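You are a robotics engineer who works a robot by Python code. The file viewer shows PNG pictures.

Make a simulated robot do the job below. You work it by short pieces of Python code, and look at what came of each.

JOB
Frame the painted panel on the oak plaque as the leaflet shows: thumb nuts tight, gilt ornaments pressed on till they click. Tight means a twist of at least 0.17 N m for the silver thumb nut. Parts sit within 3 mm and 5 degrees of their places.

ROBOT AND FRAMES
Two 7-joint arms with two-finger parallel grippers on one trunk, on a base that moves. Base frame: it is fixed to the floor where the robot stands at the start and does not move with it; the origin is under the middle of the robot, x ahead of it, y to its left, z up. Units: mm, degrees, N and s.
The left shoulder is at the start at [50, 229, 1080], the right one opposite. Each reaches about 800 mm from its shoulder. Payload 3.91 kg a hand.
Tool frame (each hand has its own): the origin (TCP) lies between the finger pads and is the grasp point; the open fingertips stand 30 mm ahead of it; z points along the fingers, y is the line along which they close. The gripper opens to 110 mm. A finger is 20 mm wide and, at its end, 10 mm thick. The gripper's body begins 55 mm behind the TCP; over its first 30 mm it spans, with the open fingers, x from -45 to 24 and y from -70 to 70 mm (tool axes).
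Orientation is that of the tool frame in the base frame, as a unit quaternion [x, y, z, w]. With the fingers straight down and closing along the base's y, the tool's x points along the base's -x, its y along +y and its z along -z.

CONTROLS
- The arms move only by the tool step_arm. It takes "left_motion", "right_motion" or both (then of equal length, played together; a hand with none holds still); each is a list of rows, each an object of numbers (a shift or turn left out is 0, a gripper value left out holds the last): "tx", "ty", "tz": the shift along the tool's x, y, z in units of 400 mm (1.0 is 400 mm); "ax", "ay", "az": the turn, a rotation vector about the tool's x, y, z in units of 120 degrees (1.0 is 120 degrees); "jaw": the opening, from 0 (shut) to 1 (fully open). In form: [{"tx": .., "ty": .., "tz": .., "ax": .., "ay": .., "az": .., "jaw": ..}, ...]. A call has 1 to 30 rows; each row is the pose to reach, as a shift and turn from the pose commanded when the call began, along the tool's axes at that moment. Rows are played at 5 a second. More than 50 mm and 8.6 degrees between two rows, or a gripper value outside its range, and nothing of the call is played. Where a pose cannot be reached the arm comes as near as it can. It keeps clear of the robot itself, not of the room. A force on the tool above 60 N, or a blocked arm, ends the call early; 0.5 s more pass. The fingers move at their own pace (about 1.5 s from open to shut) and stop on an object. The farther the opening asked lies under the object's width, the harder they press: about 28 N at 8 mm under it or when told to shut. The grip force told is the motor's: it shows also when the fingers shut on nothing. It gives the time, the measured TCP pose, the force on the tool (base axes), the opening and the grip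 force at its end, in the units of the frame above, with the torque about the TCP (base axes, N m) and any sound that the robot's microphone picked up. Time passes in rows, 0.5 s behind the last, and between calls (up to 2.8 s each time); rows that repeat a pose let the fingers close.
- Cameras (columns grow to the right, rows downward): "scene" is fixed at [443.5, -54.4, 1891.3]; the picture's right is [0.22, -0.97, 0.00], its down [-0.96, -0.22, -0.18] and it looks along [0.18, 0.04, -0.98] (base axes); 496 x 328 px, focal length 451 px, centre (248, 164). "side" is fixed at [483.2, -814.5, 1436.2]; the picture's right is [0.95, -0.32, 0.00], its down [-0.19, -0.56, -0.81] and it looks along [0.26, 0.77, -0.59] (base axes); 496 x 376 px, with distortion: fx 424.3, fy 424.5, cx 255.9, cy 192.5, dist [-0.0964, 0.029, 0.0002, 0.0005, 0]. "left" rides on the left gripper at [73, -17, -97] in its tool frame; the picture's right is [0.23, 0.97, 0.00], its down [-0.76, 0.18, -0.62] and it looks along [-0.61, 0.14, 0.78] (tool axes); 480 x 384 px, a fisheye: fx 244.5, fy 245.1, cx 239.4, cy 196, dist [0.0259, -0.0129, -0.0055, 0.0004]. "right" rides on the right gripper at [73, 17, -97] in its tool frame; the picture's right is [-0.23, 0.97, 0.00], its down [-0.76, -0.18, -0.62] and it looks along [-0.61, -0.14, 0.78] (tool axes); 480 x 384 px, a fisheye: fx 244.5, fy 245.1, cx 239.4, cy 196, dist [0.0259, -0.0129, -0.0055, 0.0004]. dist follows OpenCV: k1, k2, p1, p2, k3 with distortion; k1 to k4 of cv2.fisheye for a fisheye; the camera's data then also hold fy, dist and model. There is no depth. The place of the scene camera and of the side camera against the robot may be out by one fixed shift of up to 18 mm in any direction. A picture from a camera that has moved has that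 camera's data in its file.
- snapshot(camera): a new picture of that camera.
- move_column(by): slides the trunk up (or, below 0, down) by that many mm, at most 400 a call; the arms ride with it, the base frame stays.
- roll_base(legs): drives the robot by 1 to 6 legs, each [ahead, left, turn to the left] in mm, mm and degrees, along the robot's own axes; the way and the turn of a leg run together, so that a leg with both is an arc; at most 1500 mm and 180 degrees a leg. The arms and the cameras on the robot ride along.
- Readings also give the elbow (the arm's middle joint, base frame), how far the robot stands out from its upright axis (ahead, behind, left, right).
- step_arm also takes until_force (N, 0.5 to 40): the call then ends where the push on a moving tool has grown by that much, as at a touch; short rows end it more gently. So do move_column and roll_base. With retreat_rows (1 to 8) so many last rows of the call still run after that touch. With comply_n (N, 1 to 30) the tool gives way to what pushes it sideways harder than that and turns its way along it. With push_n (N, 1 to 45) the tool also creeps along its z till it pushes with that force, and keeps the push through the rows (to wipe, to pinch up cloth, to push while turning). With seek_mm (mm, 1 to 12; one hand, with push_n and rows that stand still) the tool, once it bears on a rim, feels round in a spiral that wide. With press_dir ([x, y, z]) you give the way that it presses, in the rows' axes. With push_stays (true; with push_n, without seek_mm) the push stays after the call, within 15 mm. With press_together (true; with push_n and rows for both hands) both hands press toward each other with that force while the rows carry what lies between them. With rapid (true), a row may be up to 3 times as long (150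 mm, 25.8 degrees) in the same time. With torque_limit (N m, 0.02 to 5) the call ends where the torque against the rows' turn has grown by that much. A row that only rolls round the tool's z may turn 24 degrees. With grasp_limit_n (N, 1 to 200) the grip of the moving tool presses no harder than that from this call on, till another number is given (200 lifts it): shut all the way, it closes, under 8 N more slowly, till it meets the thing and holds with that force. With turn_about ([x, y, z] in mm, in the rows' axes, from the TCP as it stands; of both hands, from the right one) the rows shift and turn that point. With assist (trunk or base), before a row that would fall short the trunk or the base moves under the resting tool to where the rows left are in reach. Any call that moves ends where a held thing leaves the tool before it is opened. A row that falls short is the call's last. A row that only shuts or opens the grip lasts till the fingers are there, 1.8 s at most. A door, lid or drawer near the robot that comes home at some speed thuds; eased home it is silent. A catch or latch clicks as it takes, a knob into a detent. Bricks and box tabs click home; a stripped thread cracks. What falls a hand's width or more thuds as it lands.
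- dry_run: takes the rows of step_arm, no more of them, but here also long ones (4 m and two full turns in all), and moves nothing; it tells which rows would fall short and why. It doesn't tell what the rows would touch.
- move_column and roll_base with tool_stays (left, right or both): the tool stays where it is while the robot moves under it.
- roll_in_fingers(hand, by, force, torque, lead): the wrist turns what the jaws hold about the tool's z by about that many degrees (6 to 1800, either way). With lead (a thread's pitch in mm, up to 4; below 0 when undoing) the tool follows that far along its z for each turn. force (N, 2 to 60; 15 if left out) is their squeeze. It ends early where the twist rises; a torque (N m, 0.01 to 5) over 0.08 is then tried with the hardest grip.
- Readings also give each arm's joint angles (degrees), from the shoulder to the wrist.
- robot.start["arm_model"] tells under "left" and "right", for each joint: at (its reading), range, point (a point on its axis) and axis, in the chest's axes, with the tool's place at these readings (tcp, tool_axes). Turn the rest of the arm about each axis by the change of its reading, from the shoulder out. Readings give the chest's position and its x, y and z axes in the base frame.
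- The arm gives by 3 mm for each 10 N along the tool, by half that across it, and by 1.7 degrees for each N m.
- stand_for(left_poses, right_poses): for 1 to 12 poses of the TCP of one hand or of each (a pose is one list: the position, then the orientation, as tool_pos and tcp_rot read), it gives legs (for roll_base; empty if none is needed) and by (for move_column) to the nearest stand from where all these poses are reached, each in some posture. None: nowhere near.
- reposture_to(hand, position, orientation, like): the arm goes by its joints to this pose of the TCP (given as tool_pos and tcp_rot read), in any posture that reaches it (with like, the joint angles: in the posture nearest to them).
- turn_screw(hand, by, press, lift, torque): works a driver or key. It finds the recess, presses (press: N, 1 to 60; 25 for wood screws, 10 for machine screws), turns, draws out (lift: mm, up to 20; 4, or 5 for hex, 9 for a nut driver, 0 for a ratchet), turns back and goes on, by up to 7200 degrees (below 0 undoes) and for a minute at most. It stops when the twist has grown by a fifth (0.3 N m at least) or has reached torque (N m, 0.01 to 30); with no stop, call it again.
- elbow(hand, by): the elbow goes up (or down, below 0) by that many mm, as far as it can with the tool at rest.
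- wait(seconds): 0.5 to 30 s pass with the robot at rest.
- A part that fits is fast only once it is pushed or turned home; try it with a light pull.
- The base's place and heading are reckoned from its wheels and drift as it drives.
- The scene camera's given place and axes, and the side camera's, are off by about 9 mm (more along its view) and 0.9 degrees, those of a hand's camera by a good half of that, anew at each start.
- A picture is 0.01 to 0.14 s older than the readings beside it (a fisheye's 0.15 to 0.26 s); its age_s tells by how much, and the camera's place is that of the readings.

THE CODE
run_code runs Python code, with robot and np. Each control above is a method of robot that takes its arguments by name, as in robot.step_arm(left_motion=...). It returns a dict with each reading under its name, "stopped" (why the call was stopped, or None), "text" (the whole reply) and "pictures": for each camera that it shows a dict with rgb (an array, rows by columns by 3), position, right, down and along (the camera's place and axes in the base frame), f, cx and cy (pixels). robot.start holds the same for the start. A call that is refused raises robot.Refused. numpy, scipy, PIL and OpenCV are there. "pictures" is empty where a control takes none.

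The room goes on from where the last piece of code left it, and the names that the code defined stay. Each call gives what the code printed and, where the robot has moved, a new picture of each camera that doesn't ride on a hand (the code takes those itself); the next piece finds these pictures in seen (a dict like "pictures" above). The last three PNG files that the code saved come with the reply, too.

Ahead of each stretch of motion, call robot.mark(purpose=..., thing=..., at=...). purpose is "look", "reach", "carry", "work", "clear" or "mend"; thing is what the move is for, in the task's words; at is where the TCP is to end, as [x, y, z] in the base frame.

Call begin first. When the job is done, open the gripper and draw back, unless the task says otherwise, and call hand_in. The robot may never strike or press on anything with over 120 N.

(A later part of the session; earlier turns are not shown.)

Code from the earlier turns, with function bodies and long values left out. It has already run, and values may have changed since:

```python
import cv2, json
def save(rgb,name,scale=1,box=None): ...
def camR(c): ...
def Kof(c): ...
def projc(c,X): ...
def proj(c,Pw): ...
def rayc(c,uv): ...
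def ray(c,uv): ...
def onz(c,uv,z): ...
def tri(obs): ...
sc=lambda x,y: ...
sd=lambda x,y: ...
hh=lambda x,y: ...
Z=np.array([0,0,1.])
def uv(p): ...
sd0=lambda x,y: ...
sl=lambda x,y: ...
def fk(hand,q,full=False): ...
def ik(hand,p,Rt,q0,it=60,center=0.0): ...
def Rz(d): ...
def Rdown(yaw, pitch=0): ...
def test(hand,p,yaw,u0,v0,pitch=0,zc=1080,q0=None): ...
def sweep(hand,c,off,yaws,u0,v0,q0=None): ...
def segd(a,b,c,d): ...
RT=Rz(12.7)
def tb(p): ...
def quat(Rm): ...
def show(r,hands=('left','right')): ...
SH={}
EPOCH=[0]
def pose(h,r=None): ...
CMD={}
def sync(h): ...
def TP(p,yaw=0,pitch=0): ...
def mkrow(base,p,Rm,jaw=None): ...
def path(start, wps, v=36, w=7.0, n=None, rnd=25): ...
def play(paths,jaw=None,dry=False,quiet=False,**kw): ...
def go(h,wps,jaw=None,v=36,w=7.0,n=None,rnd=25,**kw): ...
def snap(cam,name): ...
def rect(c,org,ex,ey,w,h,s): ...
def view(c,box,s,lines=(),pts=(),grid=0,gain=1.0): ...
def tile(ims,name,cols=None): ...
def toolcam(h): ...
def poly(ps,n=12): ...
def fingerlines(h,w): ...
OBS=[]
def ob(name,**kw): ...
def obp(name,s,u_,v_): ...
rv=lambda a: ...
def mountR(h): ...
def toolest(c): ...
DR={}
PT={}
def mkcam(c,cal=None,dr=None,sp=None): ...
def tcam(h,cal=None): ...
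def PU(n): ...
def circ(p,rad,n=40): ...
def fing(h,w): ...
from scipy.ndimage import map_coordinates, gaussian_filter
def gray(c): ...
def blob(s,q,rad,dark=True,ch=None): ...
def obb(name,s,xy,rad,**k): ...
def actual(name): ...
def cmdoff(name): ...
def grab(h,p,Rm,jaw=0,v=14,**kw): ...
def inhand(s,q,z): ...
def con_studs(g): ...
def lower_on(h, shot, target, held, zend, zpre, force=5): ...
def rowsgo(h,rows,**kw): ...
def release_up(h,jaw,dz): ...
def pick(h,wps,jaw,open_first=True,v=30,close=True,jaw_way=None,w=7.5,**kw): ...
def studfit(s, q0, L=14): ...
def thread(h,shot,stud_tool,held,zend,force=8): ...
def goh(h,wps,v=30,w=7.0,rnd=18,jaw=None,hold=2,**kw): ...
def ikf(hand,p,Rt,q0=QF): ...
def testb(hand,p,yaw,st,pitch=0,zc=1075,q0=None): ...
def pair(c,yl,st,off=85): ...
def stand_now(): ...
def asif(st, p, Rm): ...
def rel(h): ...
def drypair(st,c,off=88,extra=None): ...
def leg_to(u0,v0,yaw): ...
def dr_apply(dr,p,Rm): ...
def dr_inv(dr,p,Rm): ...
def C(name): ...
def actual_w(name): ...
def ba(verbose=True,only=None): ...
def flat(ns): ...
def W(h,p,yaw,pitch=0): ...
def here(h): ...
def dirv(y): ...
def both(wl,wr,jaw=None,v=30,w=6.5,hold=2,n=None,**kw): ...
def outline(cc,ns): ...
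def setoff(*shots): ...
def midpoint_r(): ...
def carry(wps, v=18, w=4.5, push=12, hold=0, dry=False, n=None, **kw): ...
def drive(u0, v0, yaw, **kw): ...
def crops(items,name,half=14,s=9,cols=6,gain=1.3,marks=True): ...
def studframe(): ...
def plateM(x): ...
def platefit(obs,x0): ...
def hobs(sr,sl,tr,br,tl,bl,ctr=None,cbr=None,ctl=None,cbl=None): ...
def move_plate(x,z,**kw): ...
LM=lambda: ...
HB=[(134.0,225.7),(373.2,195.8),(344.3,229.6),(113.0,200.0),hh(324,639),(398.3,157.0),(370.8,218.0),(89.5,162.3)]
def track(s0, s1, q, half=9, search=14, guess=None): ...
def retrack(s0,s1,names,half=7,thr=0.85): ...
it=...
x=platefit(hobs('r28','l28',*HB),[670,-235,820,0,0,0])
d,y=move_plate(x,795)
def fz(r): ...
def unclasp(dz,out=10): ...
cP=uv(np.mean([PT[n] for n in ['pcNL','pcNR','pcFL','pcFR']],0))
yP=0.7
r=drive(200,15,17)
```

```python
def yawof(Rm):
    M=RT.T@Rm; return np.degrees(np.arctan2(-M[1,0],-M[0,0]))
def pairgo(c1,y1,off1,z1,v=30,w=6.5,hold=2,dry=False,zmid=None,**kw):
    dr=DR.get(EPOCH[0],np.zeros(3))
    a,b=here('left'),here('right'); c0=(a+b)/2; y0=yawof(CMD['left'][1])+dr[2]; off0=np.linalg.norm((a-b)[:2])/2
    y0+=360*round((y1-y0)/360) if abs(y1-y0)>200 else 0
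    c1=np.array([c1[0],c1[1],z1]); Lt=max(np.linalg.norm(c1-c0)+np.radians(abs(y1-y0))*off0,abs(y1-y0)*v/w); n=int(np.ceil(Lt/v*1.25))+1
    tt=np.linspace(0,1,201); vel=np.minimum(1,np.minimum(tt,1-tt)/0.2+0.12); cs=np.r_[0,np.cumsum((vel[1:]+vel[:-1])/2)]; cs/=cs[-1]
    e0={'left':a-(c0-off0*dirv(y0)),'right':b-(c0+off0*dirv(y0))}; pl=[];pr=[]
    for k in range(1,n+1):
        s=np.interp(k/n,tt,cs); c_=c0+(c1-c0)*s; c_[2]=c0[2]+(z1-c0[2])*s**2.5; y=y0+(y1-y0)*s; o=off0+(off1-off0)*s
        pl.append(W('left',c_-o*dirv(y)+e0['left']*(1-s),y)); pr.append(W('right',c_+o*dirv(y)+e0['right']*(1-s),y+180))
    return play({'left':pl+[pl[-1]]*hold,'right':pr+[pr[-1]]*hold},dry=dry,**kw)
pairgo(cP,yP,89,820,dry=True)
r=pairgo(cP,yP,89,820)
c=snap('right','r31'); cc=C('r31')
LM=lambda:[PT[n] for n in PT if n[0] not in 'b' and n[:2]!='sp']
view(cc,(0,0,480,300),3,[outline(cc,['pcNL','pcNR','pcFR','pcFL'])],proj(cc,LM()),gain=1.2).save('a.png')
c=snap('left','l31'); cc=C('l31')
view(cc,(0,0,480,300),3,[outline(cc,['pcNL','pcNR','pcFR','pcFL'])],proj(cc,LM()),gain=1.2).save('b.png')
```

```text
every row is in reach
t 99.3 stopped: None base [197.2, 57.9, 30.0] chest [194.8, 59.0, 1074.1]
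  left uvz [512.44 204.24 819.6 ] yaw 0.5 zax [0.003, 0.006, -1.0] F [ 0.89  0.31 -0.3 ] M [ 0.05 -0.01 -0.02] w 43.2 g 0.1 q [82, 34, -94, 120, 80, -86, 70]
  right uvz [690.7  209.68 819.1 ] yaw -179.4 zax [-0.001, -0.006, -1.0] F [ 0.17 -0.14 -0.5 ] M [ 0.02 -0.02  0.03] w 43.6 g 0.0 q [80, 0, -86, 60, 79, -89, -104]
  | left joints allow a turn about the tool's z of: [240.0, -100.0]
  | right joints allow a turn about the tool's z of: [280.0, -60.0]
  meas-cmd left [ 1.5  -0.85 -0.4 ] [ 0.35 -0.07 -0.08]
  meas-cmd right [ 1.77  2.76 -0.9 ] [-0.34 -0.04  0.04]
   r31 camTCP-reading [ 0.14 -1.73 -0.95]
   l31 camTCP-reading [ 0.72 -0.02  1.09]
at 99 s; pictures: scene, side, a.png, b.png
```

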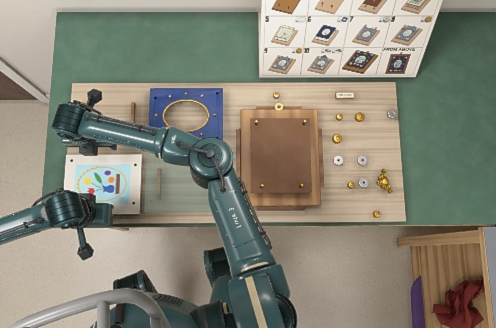

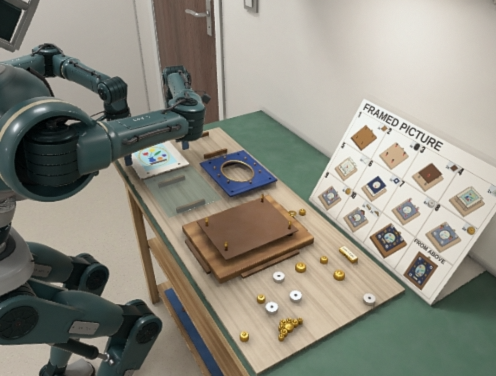

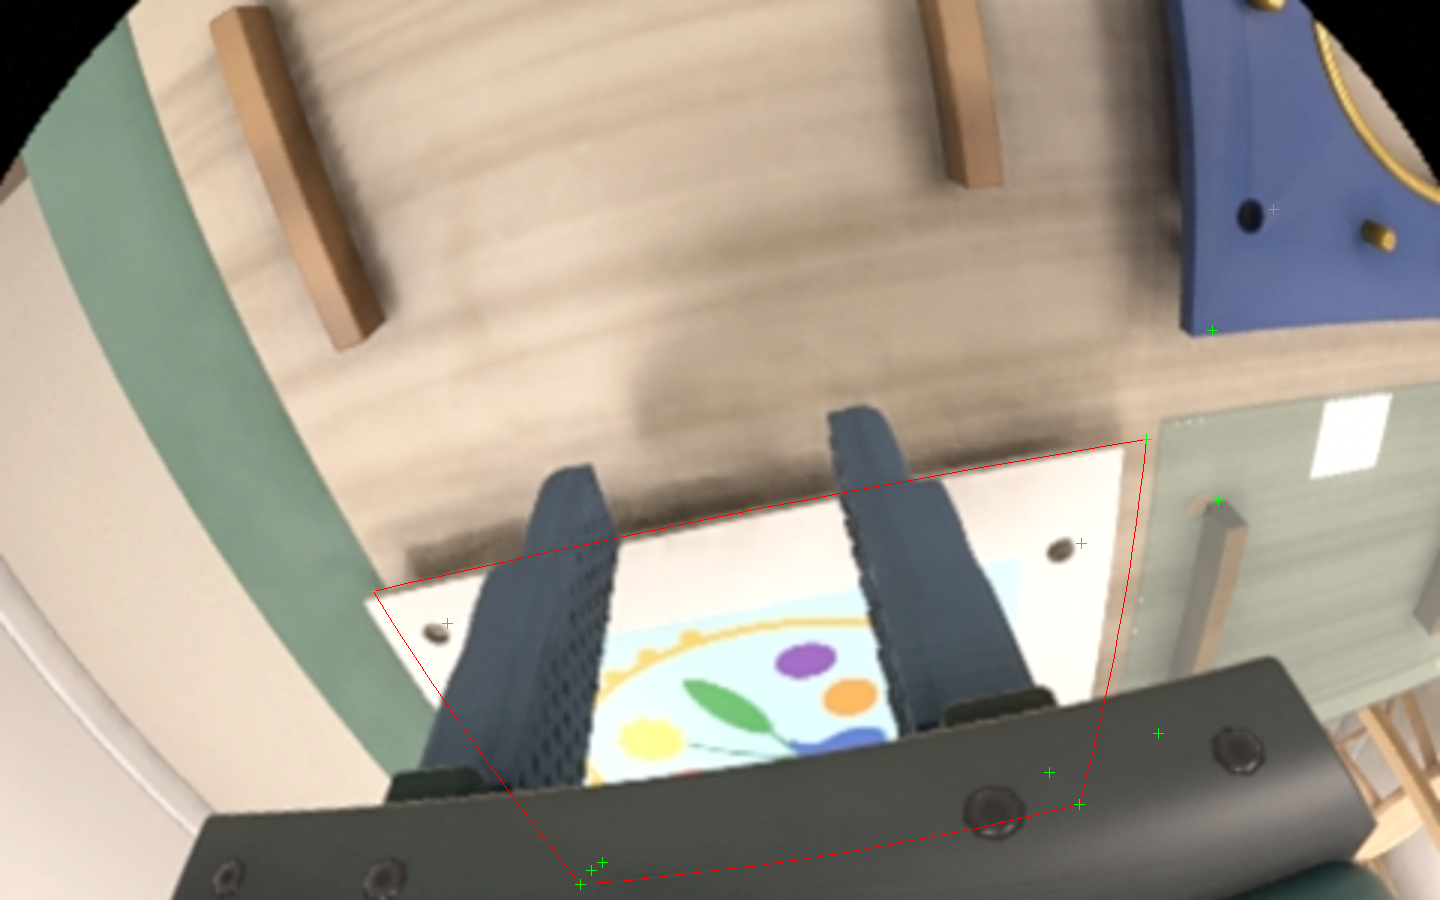

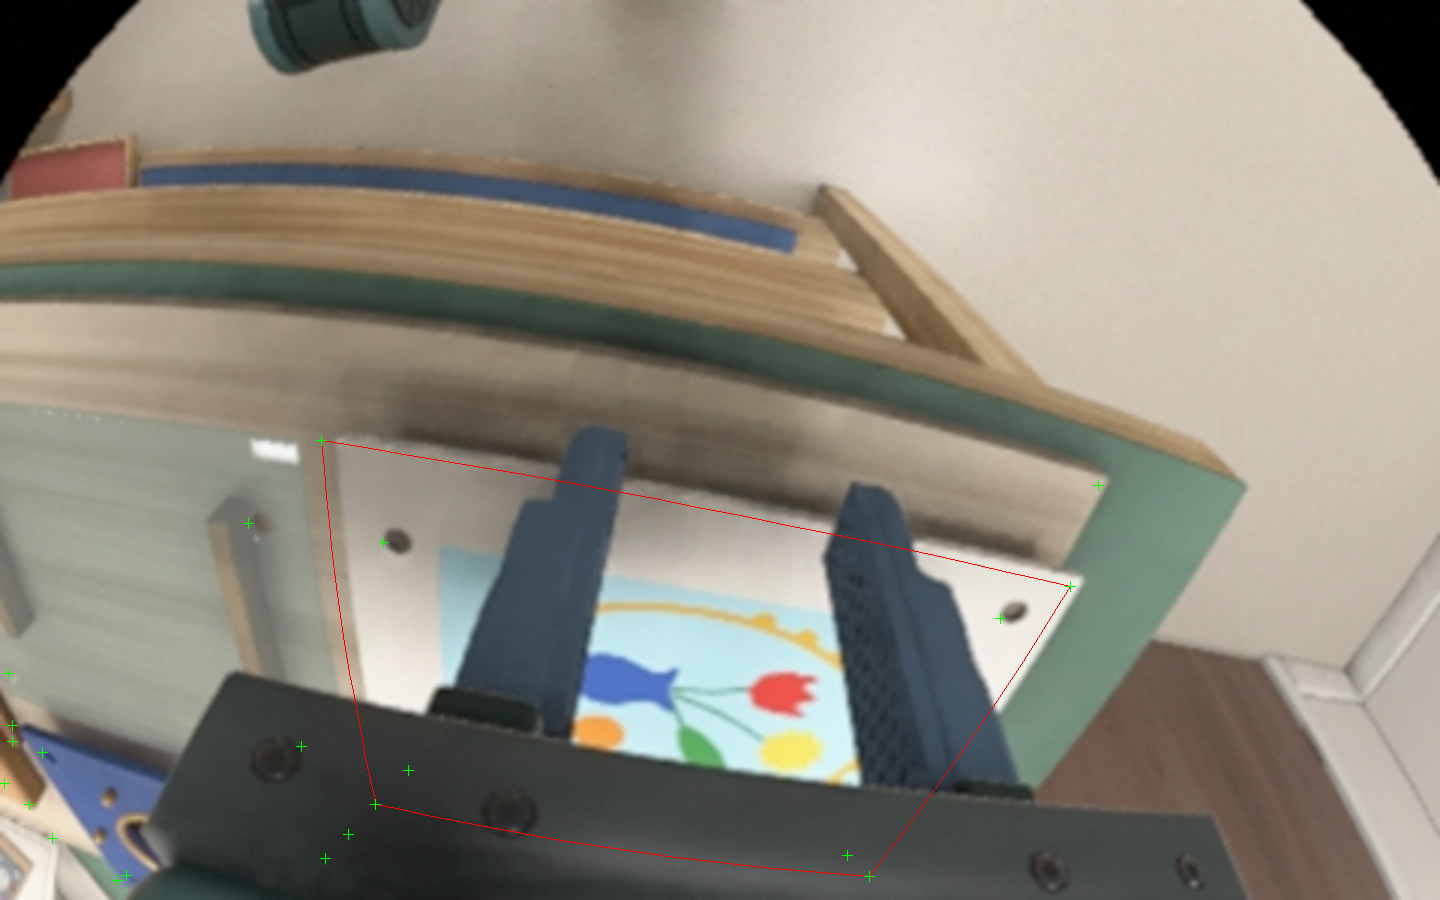

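```python
obb('pFL','r31',(436,633),7); obb('pFR','r31',(1060,550),7); obb('fNL','r31',(1251,216),8); ob('pcFR',r31=(1123,447)); ob('pcFL',r31=(364,602)); ob('fcNL',r31=(1193,336))
obb('pNR','l31',(398,541),7); obb('pNL','l31',(1014,611),7); ob('pcNL',l31=(1083,578)); ob('oNL',l31=(1108,482))
sg=ba(only=['l31','r31']); setoff('l31','r31')
for s in('l31','r31'):
    pw_,Rw=actual_w(s); print(s,[Rw.T@(PT[n]-pw_) for n in (['pcNL','pcNR'] if s[0]=='l' else ['pcFL','pcFR'])])
cP=uv(np.mean([PT[n] for n in ['pNL','pNR','pFL','pFR']],0)); print(cP)
a=uv(PT['pNL']+PT['pFL']-PT['pNR']-PT['pFR']); yP=np.degrees(np.arctan2(a[1],a[0]))-90; print(yP)
def clasp(c,y,ztcp,off=88.0,push=12,thing=''):
    c=np.array([c[0],c[1],0])
    wl=[W('left',c-off*dirv(y)+[0,0,z],y) for z in(ztcp+14,ztcp)]; wr=[W('right',c+off*dirv(y)+[0,0,z],y+180) for z in(ztcp+14,ztcp)]
    r=both(wl,wr,v=8,hold=0,until_force=6)
    assert not r['stopped']
    robot.mark(purpose='work',thing='clasp the '+thing,at=wr[-1][0].tolist())
    z0=[dict(tx=0,ty=0,tz=0,ax=0,ay=0,az=0)]*6
    r=robot.step_arm(left_motion=z0,right_motion=z0,push_n=push,press_together=True,turn_about=midpoint_r()); show(r); return r
r=clasp(cP,yP,cP[2]+22.5,thing='painted panel')
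c=snap('right','r32'); c=snap('left','l32')
tile([view(SH[s],(80,110,420,260),4,gain=1.0) for s in('r32','l32')],'a.png',cols=1)
```

```text
pFL r31 [435.97 634.85] (436, 633)
pFR r31 [1060.54  550.9 ] (1060, 550)
fNL r31 [1250.4   216.52] (1251, 216)
pNR l31 [398.17 541.13] (398, 541)
pNL l31 [1014.52  612.78] (1014, 611)
left [ 1.4  -1.99  2.81  0.21  0.18  0.35] +- [0.34 0.32 0.38 0.12 0.1  0.09]
right [-2.94 -1.62  6.66  0.57 -0.39 -0.21] +- [0.28 0.27 0.34 0.1  0.09 0.07]
drift {0: array([-1.95,  3.37,  0.18]), 2: array([-2.04, -5.7 , -0.57]), 3: array([-1.66, -0.41,  0.11]), 4: array([-2.82, -4.9 , -0.43])}
l2 rms 0.34 [-0.63  0.97  0.49  0.    0.04 -0.02] [('fcFL', [1.2, -0.2])]
l26 rms 0.44 [ 0.48 -0.1   0.25 -0.03  0.04  0.02] [('cLn', [-1.3, -0.4])]
l31 rms 0.15 [-0.38  0.23  0.36  0.02  0.01  0.01] []
le0 rms 0.38 [ 0.23 -0.09 -0.16 -0.01  0.01 -0.05] [('bcNR', [0.6, -1.3])]
r28 rms 0.89 [-0.13  0.08  0.05  0.    0.02 -0.13] [('cRn', [-0.2, 2.0])]
r31 rms 0.19 [ 0.38 -0.23  0.47 -0.02 -0.01  0.02] []
left OFF [-1.46  0.65 -0.43] true [511.84 200.66 820.43] yaw 0.04 zax [0.002, 0.006, -1.0]
right OFF [-2.12 -1.55  0.89] true [690.51 203.34 819.11] yaw -179.73 zax [-0.001, -0.006, -1.0]
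l31 [array([-9.83, 97.84, 46.36]), array([-12.43, -90.34,  45.3 ])]
r31 [array([-19.53, -98.49,  43.91]), array([-18.08,  90.52,  44.97])]
[597.33 206.1  774.66]
0.667959737211774
t 100.9 stopped: None base [197.2, 57.9, 30.0] chest [193.6, 57.9, 1069.9]
  left uvz [508.13 208.8  796.5 ] yaw 0.9 zax [0.001, 0.006, -1.0] F [-0.31 -0.44 -0.3 ] M [0.01 0.03 0.  ] w 43.2 g 0.1 q [81, 35, -97, 120, 78, -83, 70]
  right uvz [683.18 211.38 797.5 ] yaw -178.9 zax [-0.001, -0.006, -1.0] F [0.04 0.2  0.5 ] M [ 0.01  0.04 -0.01] w 43.6 g 0.1 q [79, -1, -89, 60, 80, -86, -103]
  | left joints allow a turn about the tool's z of: [240.0, -100.0]
  | right joints allow a turn about the tool's z of: [280.0, -60.0]
  meas-cmd left [-0.27 -0.69 -0.23] [ 0.34  0.04 -0.25]
  meas-cmd right [-0.53  0.7  -0.55] [-0.34 -0.04 -0.02]
t 102.2 stopped: None base [197.2, 57.9, 30.0] chest [193.5, 57.9, 1069.9]
  left uvz [511.57 210.38 797.2 ] yaw 1.0 zax [-0.014, 0.005, -1.0] F [-11.17   1.39   2.3 ] M [0.01 0.19 0.07] w 43.7 g 0.3 q [81, 34, -97, 118, 79, -84, 69]
  right uvz [680.21 210.92 797.9 ] yaw -179.3 zax [0.016, -0.004, -1.0] F [12.06 -0.16  0.1 ] M [ 0.01 -0.26  0.07] w 43.6 g 0.0 q [79, 0, -89, 62, 79, -86, -102]
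  | left joints allow a turn about the tool's z of: [240.0, -110.0]
  | right joints allow a turn about the tool's z of: [280.0, -70.0]
   r32 camTCP-reading [2.43 0.23 0.3 ]
   l32 camTCP-reading [ 0.6  -1.07  0.03]
at 102 s; pictures: scene, side, a.png
```

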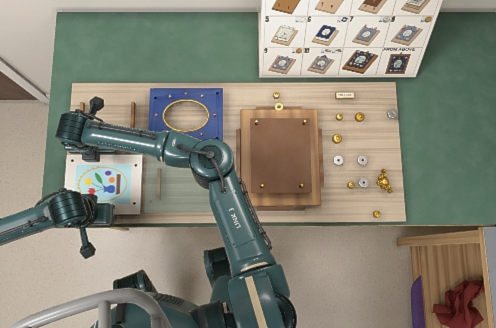

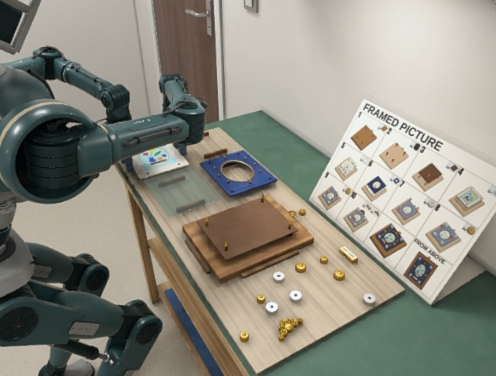

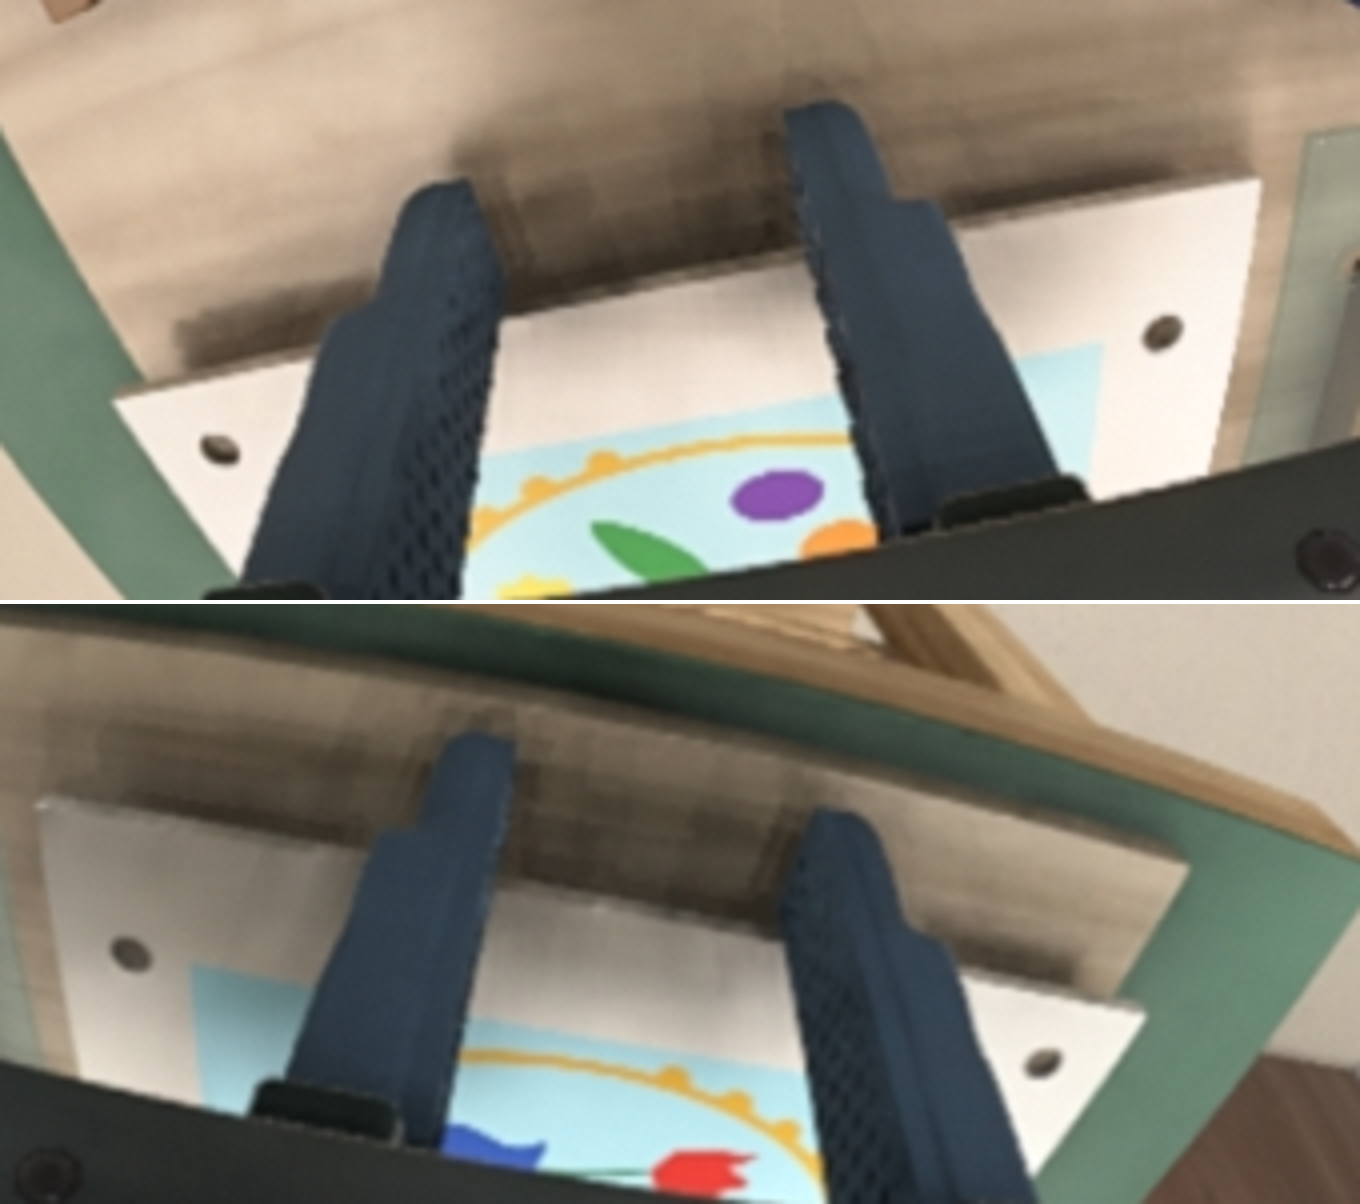

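```python
robot.mark(purpose='carry',thing='painted panel onto the studs',at=tb([670,-320,822]).tolist())
wp=[([0,0,30],0),(tb([38,-115,64]),-53)]
carry(wp,dry=True,v=16)
r=carry(wp,v=16,w=4.5)
c=snap('right','r33'); c=snap('left','l33')
def holes(sr,sl,H0,rad=8.0):
    H=[blob(sr,H0[0],rad),blob(sr,H0[1],rad),blob(sl,H0[2],rad),blob(sl,H0[3],rad)]; return H
H32=holes('r32','l32',[(134.5,222),(370.3,193),(340.5,224.7),(112.3,197.5)]); H33=holes('r33','l33',H32); print(np.array(H32).ravel(),np.array(H33).ravel())
assert np.abs(np.array(H33)-np.array(H32)).max()<3
r=drive(235,-125,0)
r=robot.wait(seconds=0.5); show(r)
c=snap('right','r34'); cc=C('r34')
LM=lambda:[PT[n] for n in PT if n[0] not in 'bp' and n[:2]!='sp']
view(cc,(0,0,480,300),3,[],proj(cc,LM()),gain=1.2).save('a.png')
c=snap('left','l34'); cc=C('l34')
view(cc,(0,0,480,300),3,[],proj(cc,LM()),gain=1.2).save('b.png')
```

```text
19 every row is in reach
t 106.5 stopped: None base [197.1, 58.0, 30.0] chest [193.5, 58.0, 1069.9]
  left uvz [581.15 158.   860.3 ] yaw -51.9 zax [-0.013, 0.017, -1.0] F [-6.29 11.67 -0.9 ] M [0.18 0.26 0.17] w 43.7 g 0.1 q [88, 20, -91, 102, 88, -90, 14]
  right uvz [683.8   24.88 860.7 ] yaw 128.1 zax [0.009, -0.015, -1.0] F [  7.59 -11.35  -0.5 ] M [-0.2  -0.2   0.15] w 43.7 g 0.5 q [80, 35, -80, 100, 82, -96, -47]
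  | left joints allow a turn about the tool's z of: [180.0, -160.0]
  | right joints allow a turn about the tool's z of: [220.0, -120.0]
19 rows; mid [632.48  91.44 860.5 ] moved-asked [-1.41 -4.21 -1.05] sep 168.1
   r33 camTCP-reading [ 0.39  0.65 -0.52]
   l33 camTCP-reading [-0.06 -0.11 -0.73]
[134.47 222.27 370.17 192.88 340.39 224.56 112.25 197.02] [134.71 222.3  371.2  193.8  340.88 225.23 112.03 197.39]
leg [14.8, -141.8, -16.98]
t 110.7 stopped: None base [260.0, -61.9, 12.9] chest [259.4, -65.2, 1069.5]
  left uvz [643.66 -95.03 860.1 ] yaw -69.2 zax [-0.007, 0.022, -1.0] F [-3.83 12.14 -0.4 ] M [0.26 0.15 0.1 ] w 43.7 g 0.6 q [88, 20, -91, 102, 88, -90, 14]
  right uvz [ 702.15 -254.39  860.9 ] yaw 110.8 zax [0.004, -0.017, -1.0] F [  3.35 -12.44  -0.2 ] M [-0.26 -0.16  0.16] w 43.7 g 0.3 q [80, 35, -80, 100, 82, -96, -47]
stand [ 238.72 -120.63    0.12]
t 111.2 stopped: None base [260.2, -62.2, 12.9] chest [259.5, -65.3, 1069.5]
  left uvz [643.69 -95.34 860.1 ] yaw -69.2 zax [-0.009, 0.021, -1.0] F [-2.94 12.86 -0.2 ] M [0.26 0.1  0.1 ] w 43.7 g 0.1 q [88, 20, -91, 102, 88, -90, 14]
  right uvz [ 702.18 -254.7   860.9 ] yaw 110.8 zax [0.004, -0.017, -1.0] F [  3.15 -12.4   -0.5 ] M [-0.3  -0.11  0.16] w 43.7 g 0.7 q [80, 35, -80, 100, 82, -96, -47]
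   r34 camTCP-reading [-1.09  0.28  0.63]
   l34 camTCP-reading [-0.37 -1.83 -0.02]
at 111 s; pictures: scene, side, a.png, b.png
```

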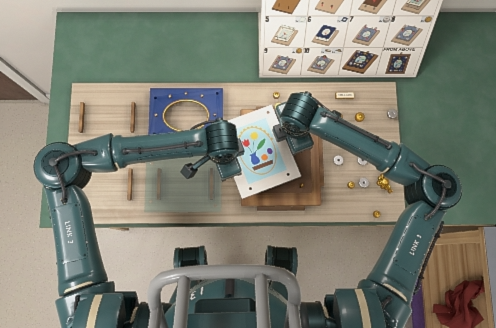

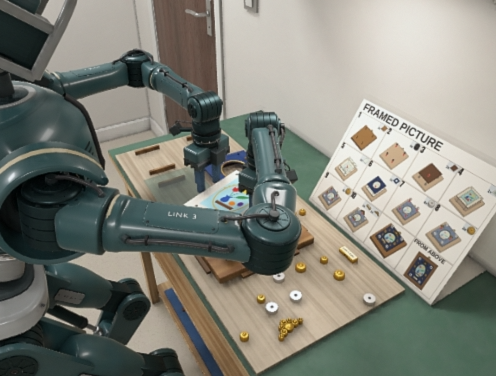

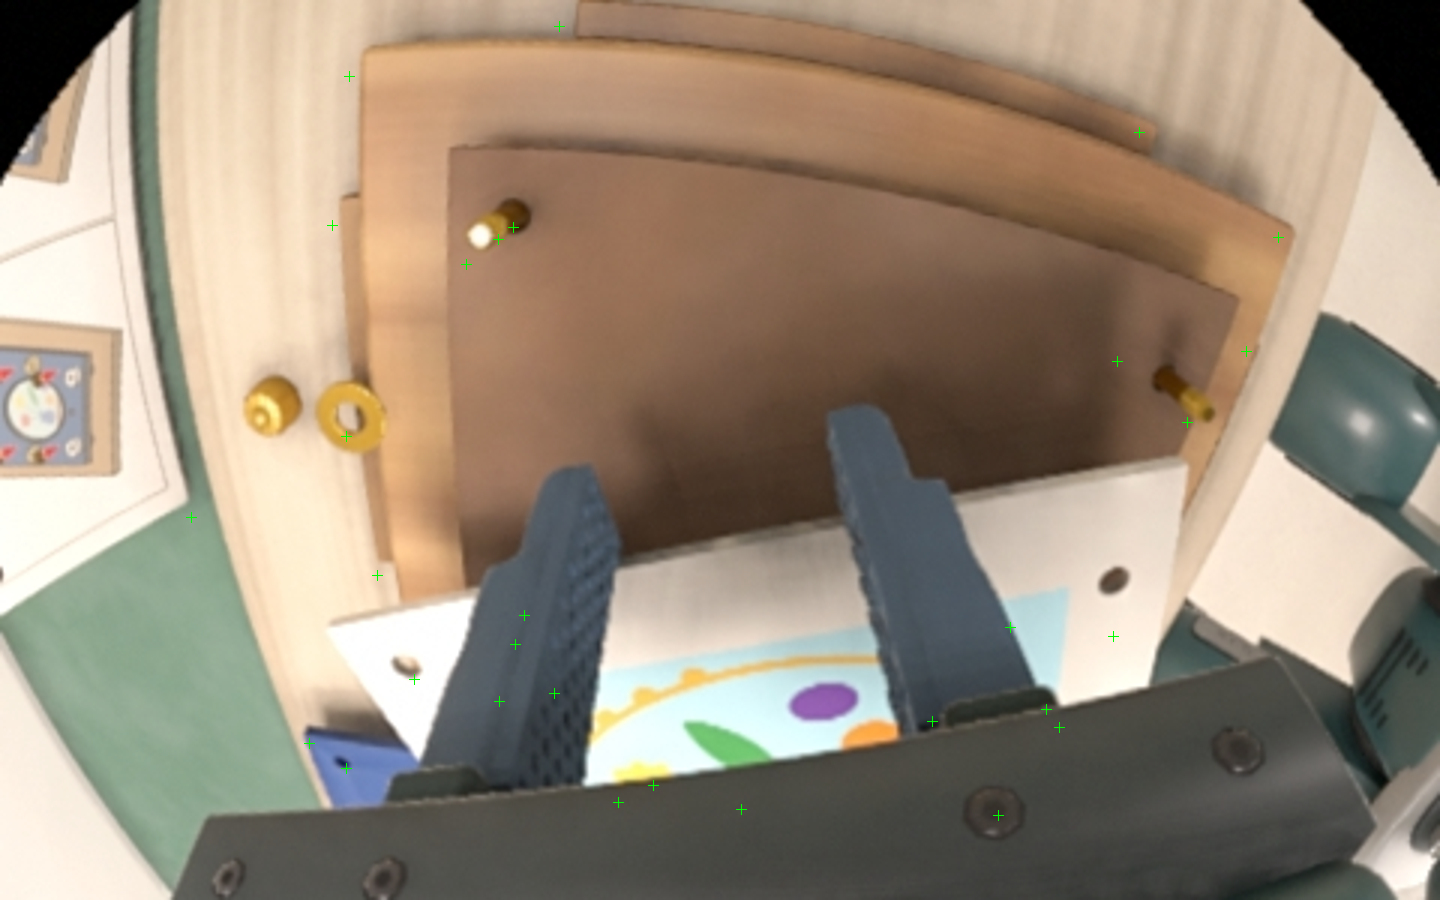

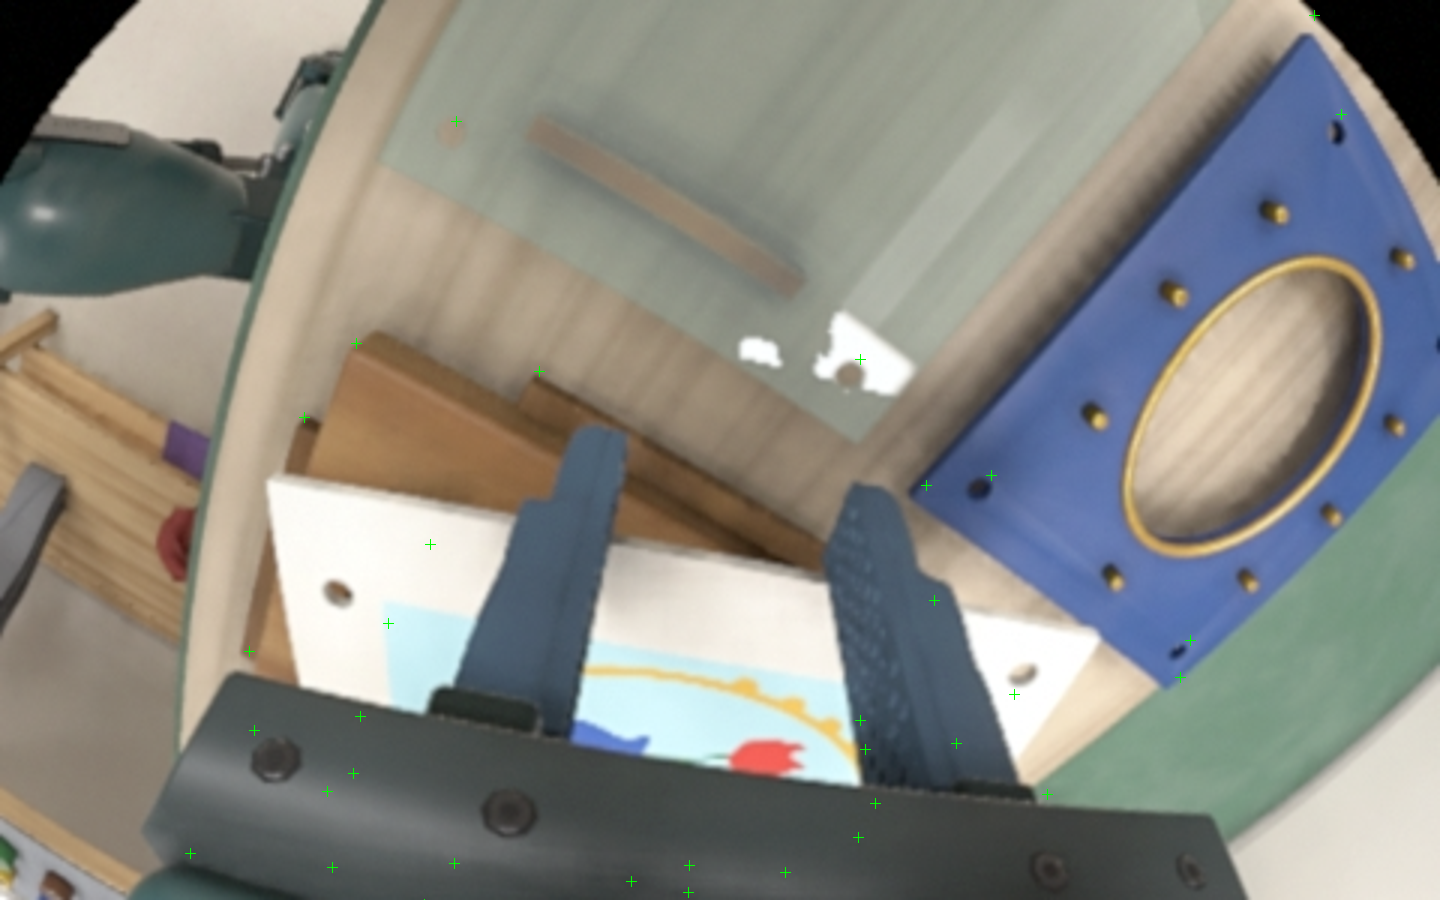

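```python
OBS[:]=[o for o in OBS if o[:2]!=('cRn','r28')]; obp('cRn','r28',335.8,77.7)
ob('sFRt',r34=(480,236)); ob('sNRt',r34=(1205,412)); ob('ring',r34=(350,416)); ob('cRn',r34=(1156,130)); ob('cFr',r34=(341,199)); ob('cFl',r34=(378,562))
ob('gFR',l34=(850,375)); ob('gNR',l34=(451,134)); obb('fNR','l34',(979,488),6); ob('fFR',l34=(1178,652)); ob('fNL',l34=(1337,132))
sg=ba(only=['l34','r34'])
HP=[np.array(q) for q in H32]; HP=[HP[0]+[.1,-.2],HP[1]+[.3,.2],HP[2],HP[3]]
x=platefit(hobs('r34','l34',*HP),[670,-175,838,21,0,0])
d,y=move_plate(x,814.9+3+5)
r=carry([(d*np.array([.92,.92,.35]),y*.92),(d,y)],v=12,w=4.0,hold=2)
c=snap('right','r35'); c=snap('left','l35')
it=retrack('r28','r35',['cRf','cRn','nB'],thr=.7)+retrack('l28','l35',['cLn','cLf','fNR','gFR','gNR','fFR'],thr=.7)
H=holes('r35','l35',HP)
it+=[('r35',H[0],'TR'),('r35',H[1],'BR'),('l35',H[2],'TL'),('l35',H[3],'BL')]
crops(it,'a.png',half=11,s=12,gain=1.0)
tile([view(SH[s],(0,0,480,260),3,gain=1.0) for s in('r35','l35')],'b.png',cols=1)
```

```text
fNR l34 [979.37 489.29] (979, 488)
left [ 1.43 -1.99  2.8   0.21  0.19  0.34] +- [0.33 0.32 0.37 0.11 0.1  0.09]
right [-2.97 -1.61  6.66  0.55 -0.38 -0.2 ] +- [0.28 0.27 0.33 0.1  0.09 0.07]
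drift {0: array([-1.86,  3.3 ,  0.2 ]), 2: array([-1.94, -5.82, -0.55]), 3: array([-1.63, -0.57,  0.14]), 4: array([-2.76, -5.  , -0.42]), 5: array([-1.48, -1.3 ,  0.42])}
l2 rms 0.34 [-0.64  0.9   0.52 -0.01  0.04  0.01] [('fcFL', [1.2, -0.2])]
l26 rms 0.44 [ 0.53 -0.12  0.26 -0.03  0.04  0.02] [('cLn', [-1.3, -0.4])]
l34 rms 0.12 [-0.13  0.07 -0.04 -0.   -0.01 -0.05] []
le0 rms 0.38 [ 0.23 -0.11 -0.15 -0.02  0.01 -0.05] [('bcNR', [0.6, -1.3])]
r34 rms 0.35 [ 0.13 -0.07 -0.56 -0.02 -0.03  0.05] []
plate [ 670.21 -175.75  837.48   21.38   -0.3     0.05] +- [0.18 0.21 0.19 0.12 0.25 0.15]
 res [('TR', [-0.5, -0.2]), ('BR', [0.5, -0.3]), ('TL', [0.7, -0.3]), ('BL', [-0.4, -0.2])]
shift [  0.23 -60.16 -14.58] turn -20.62271074431781
t 113.6 stopped: None base [260.2, -62.3, 12.9] chest [259.5, -65.3, 1069.5]
  left uvz [ 671.46 -151.32  846.4 ] yaw -89.6 zax [-0.001, 0.02, -1.0] F [-0.08 10.58 -0.2 ] M [0.26 0.03 0.07] w 43.8 g 0.4 q [86, 9, -92, 88, 86, -89, -10]
  right uvz [ 670.97 -319.53  845.9 ] yaw 90.3 zax [-0.002, -0.014, -1.0] F [ -0.8 -11.3   0.7] M [-0.27 -0.04  0.12] w 43.7 g 0.8 q [75, 48, -78, 110, 81, -95, -30]
  | left joints allow a turn about the tool's z of: [160.0, -180.0]
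  | right joints allow a turn about the tool's z of: [200.0, -140.0]
11 rows; mid [ 671.21 -235.42  846.15] moved-asked [-1.5  -0.23  0.23] sep 168.2
   r35 camTCP-reading [-0.59  0.94 -0.94]
   l35 camTCP-reading [ 0.74 -1.16  0.25]
at 114 s; pictures: scene, side, a.png, b.png
```

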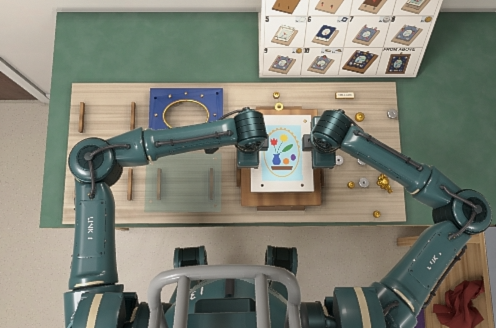

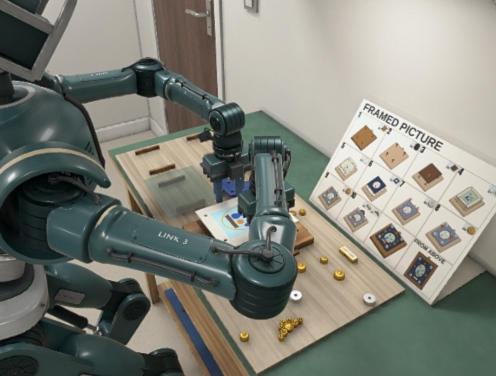

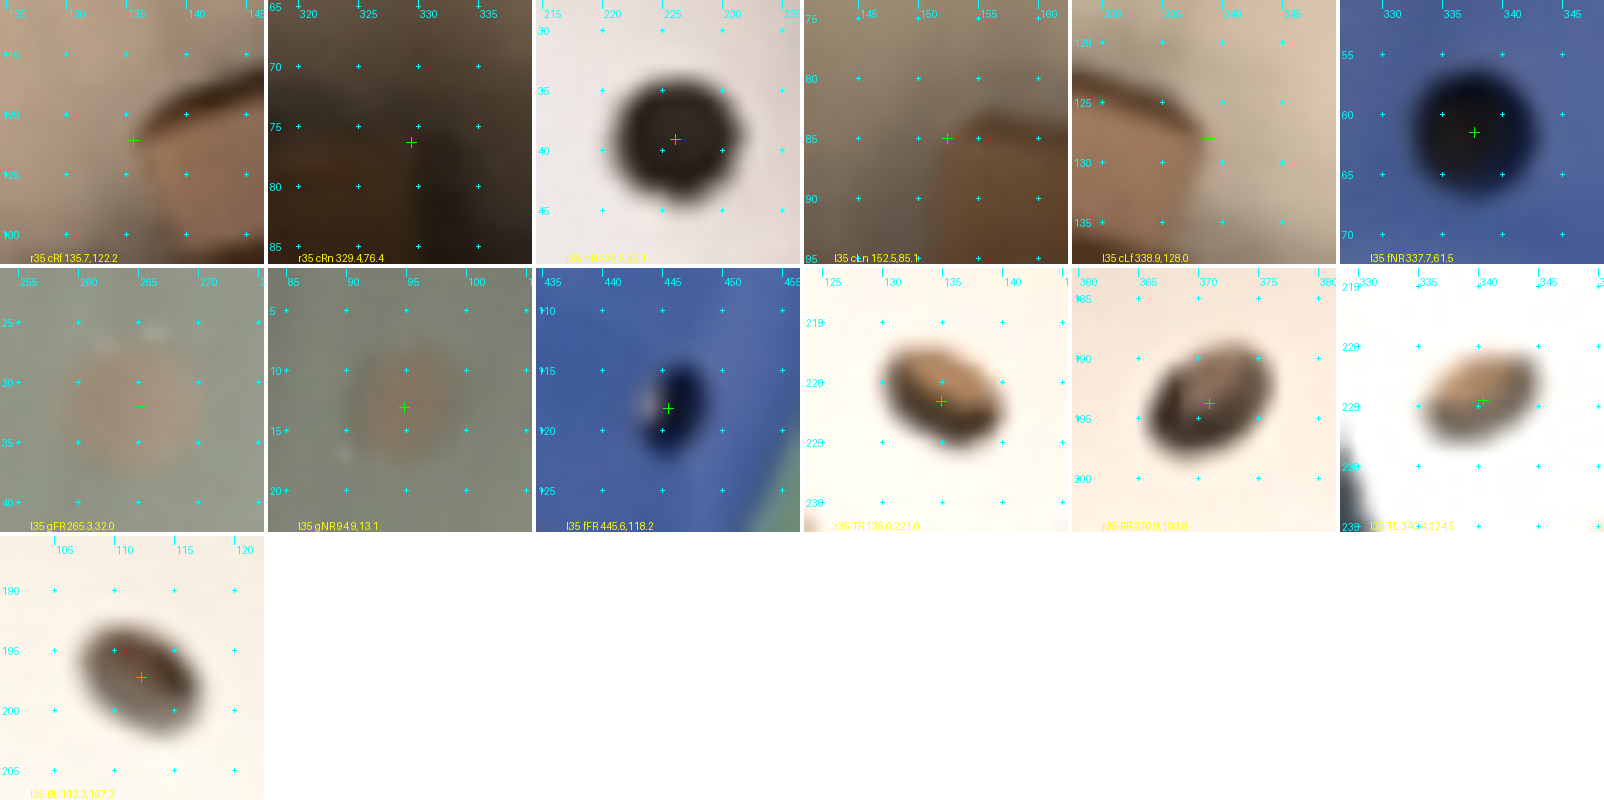

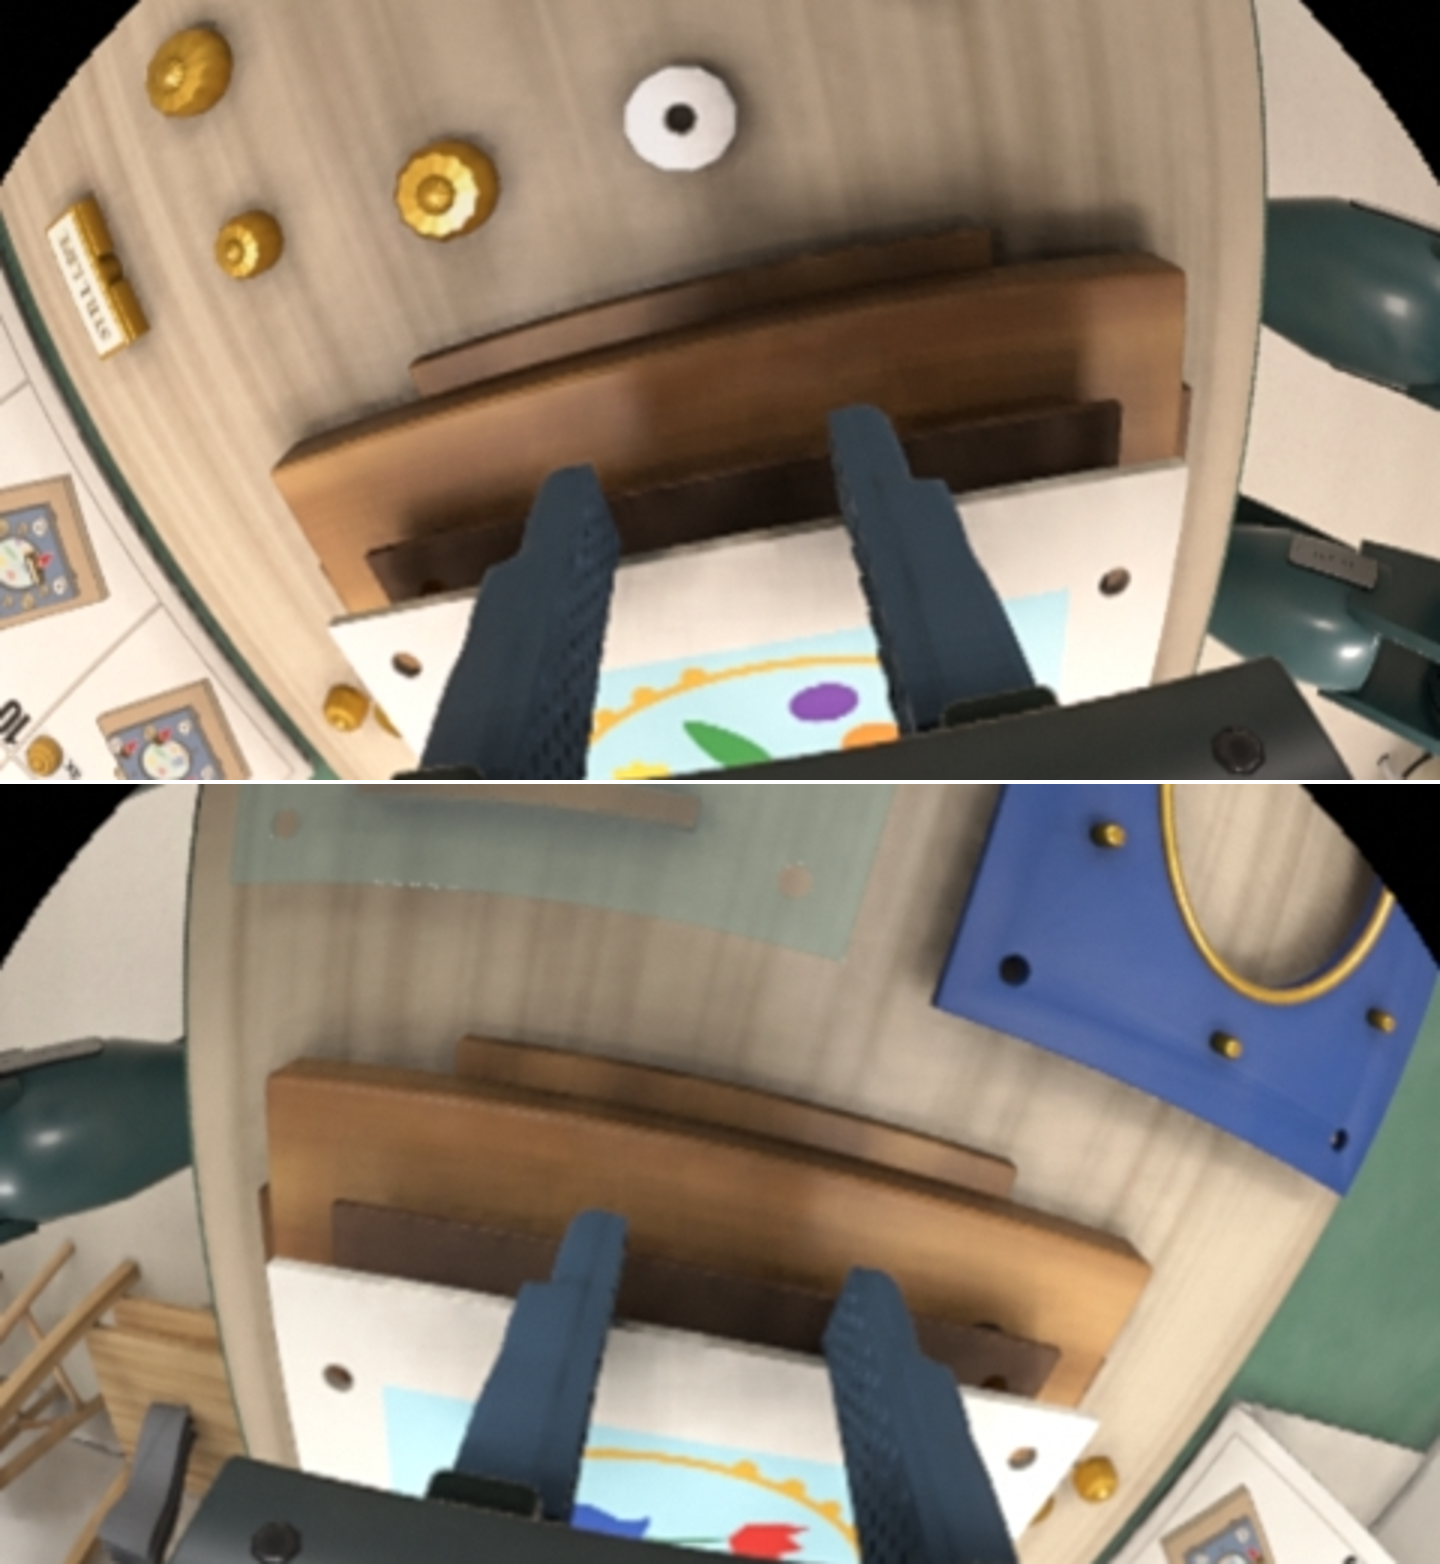

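```python
sg=ba(only=['l35','r35'])
HP=[(135.0,221.3),(370.9,193.6),(340.2,224.4),(112.2,197.4)]
x=platefit(hobs('r35','l35',*HP),[670,-235,823,0,0,0]); d,y=move_plate(x,814.9+3-6)
if np.hypot(d[0],d[1])<2.5:
    d0=d.copy(); d0[2]=-2.5
    r=carry([(d0,y),(d,y)],v=3.5,hold=1)
    c=snap('right','r36'); c=snap('left','l36')
    tile([view(SH[s],(80,110,420,260),4,gain=1.0) for s in('r36','l36')],'a.png',cols=1)
```

```text
left [ 1.42 -2.02  2.75  0.2   0.18  0.33] +- [0.33 0.32 0.37 0.11 0.1  0.09]
right [-2.98 -1.62  6.62  0.54 -0.38 -0.2 ] +- [0.28 0.27 0.33 0.1  0.09 0.07]
drift {0: array([-1.75,  3.26,  0.2 ]), 2: array([-1.94, -5.85, -0.55]), 3: array([-1.59, -0.62,  0.15]), 4: array([-2.75, -5.04, -0.42]), 5: array([-1.89, -0.97,  0.35])}
l2 rms 0.34 [-0.56  0.84  0.5  -0.01  0.04  0.01] [('fcFL', [1.2, -0.2])]
l26 rms 0.47 [ 0.58 -0.17  0.27 -0.04  0.04  0.02] [('cLn', [-1.4, -0.3])]
l35 rms 0.23 [-0.49  0.6  -0.02  0.05 -0.05 -0.05] []
le0 rms 0.38 [ 0.22 -0.12 -0.13 -0.02  0.01 -0.05] [('bcNR', [0.6, -1.3])]
r35 rms 0.16 [-0.02 -0.19 -0.02 -0.01 -0.   -0.03] []
plate [ 668.59 -235.35  823.42    0.69    0.66    0.43] +- [0.18 0.22 0.18 0.12 0.25 0.15]
 res [('TR', [-0.9, -0.4]), ('BR', [0.9, -0.6]), ('TL', [1.2, -0.5]), ('BL', [-0.5, -0.4])]
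shift [  1.66  -0.35 -11.52] turn 0.06677592131982402
t 115.3 stopped: None base [260.2, -62.3, 12.9] chest [259.5, -65.4, 1069.5]
  left uvz [ 671.92 -152.45  835.2 ] yaw -89.6 zax [-0.0, 0.023, -1.0] F [ 1.14 12.35 -0.6 ] M [0.27 0.02 0.09] w 43.8 g 0.7 q [85, 8, -92, 88, 85, -88, -10]
  right uvz [ 671.28 -320.42  834.6 ] yaw 90.2 zax [-0.001, -0.018, -1.0] F [ -0.46 -12.5   -1.2 ] M [-0.27  0.01  0.13] w 43.7 g 0.5 q [74, 48, -79, 109, 79, -94, -30]
  | left joints allow a turn about the tool's z of: [160.0, -180.0]
  | right joints allow a turn about the tool's z of: [200.0, -140.0]
7 rows; mid [ 671.6  -236.43  834.9 ] moved-asked [-1.27 -0.65  0.27] sep 168.0
   r36 camTCP-reading [ 0.47  0.29 -0.04]
   l36 camTCP-reading [ 0.51 -0.21 -0.34]
at 115 s; pictures: scene, side, a.png
```

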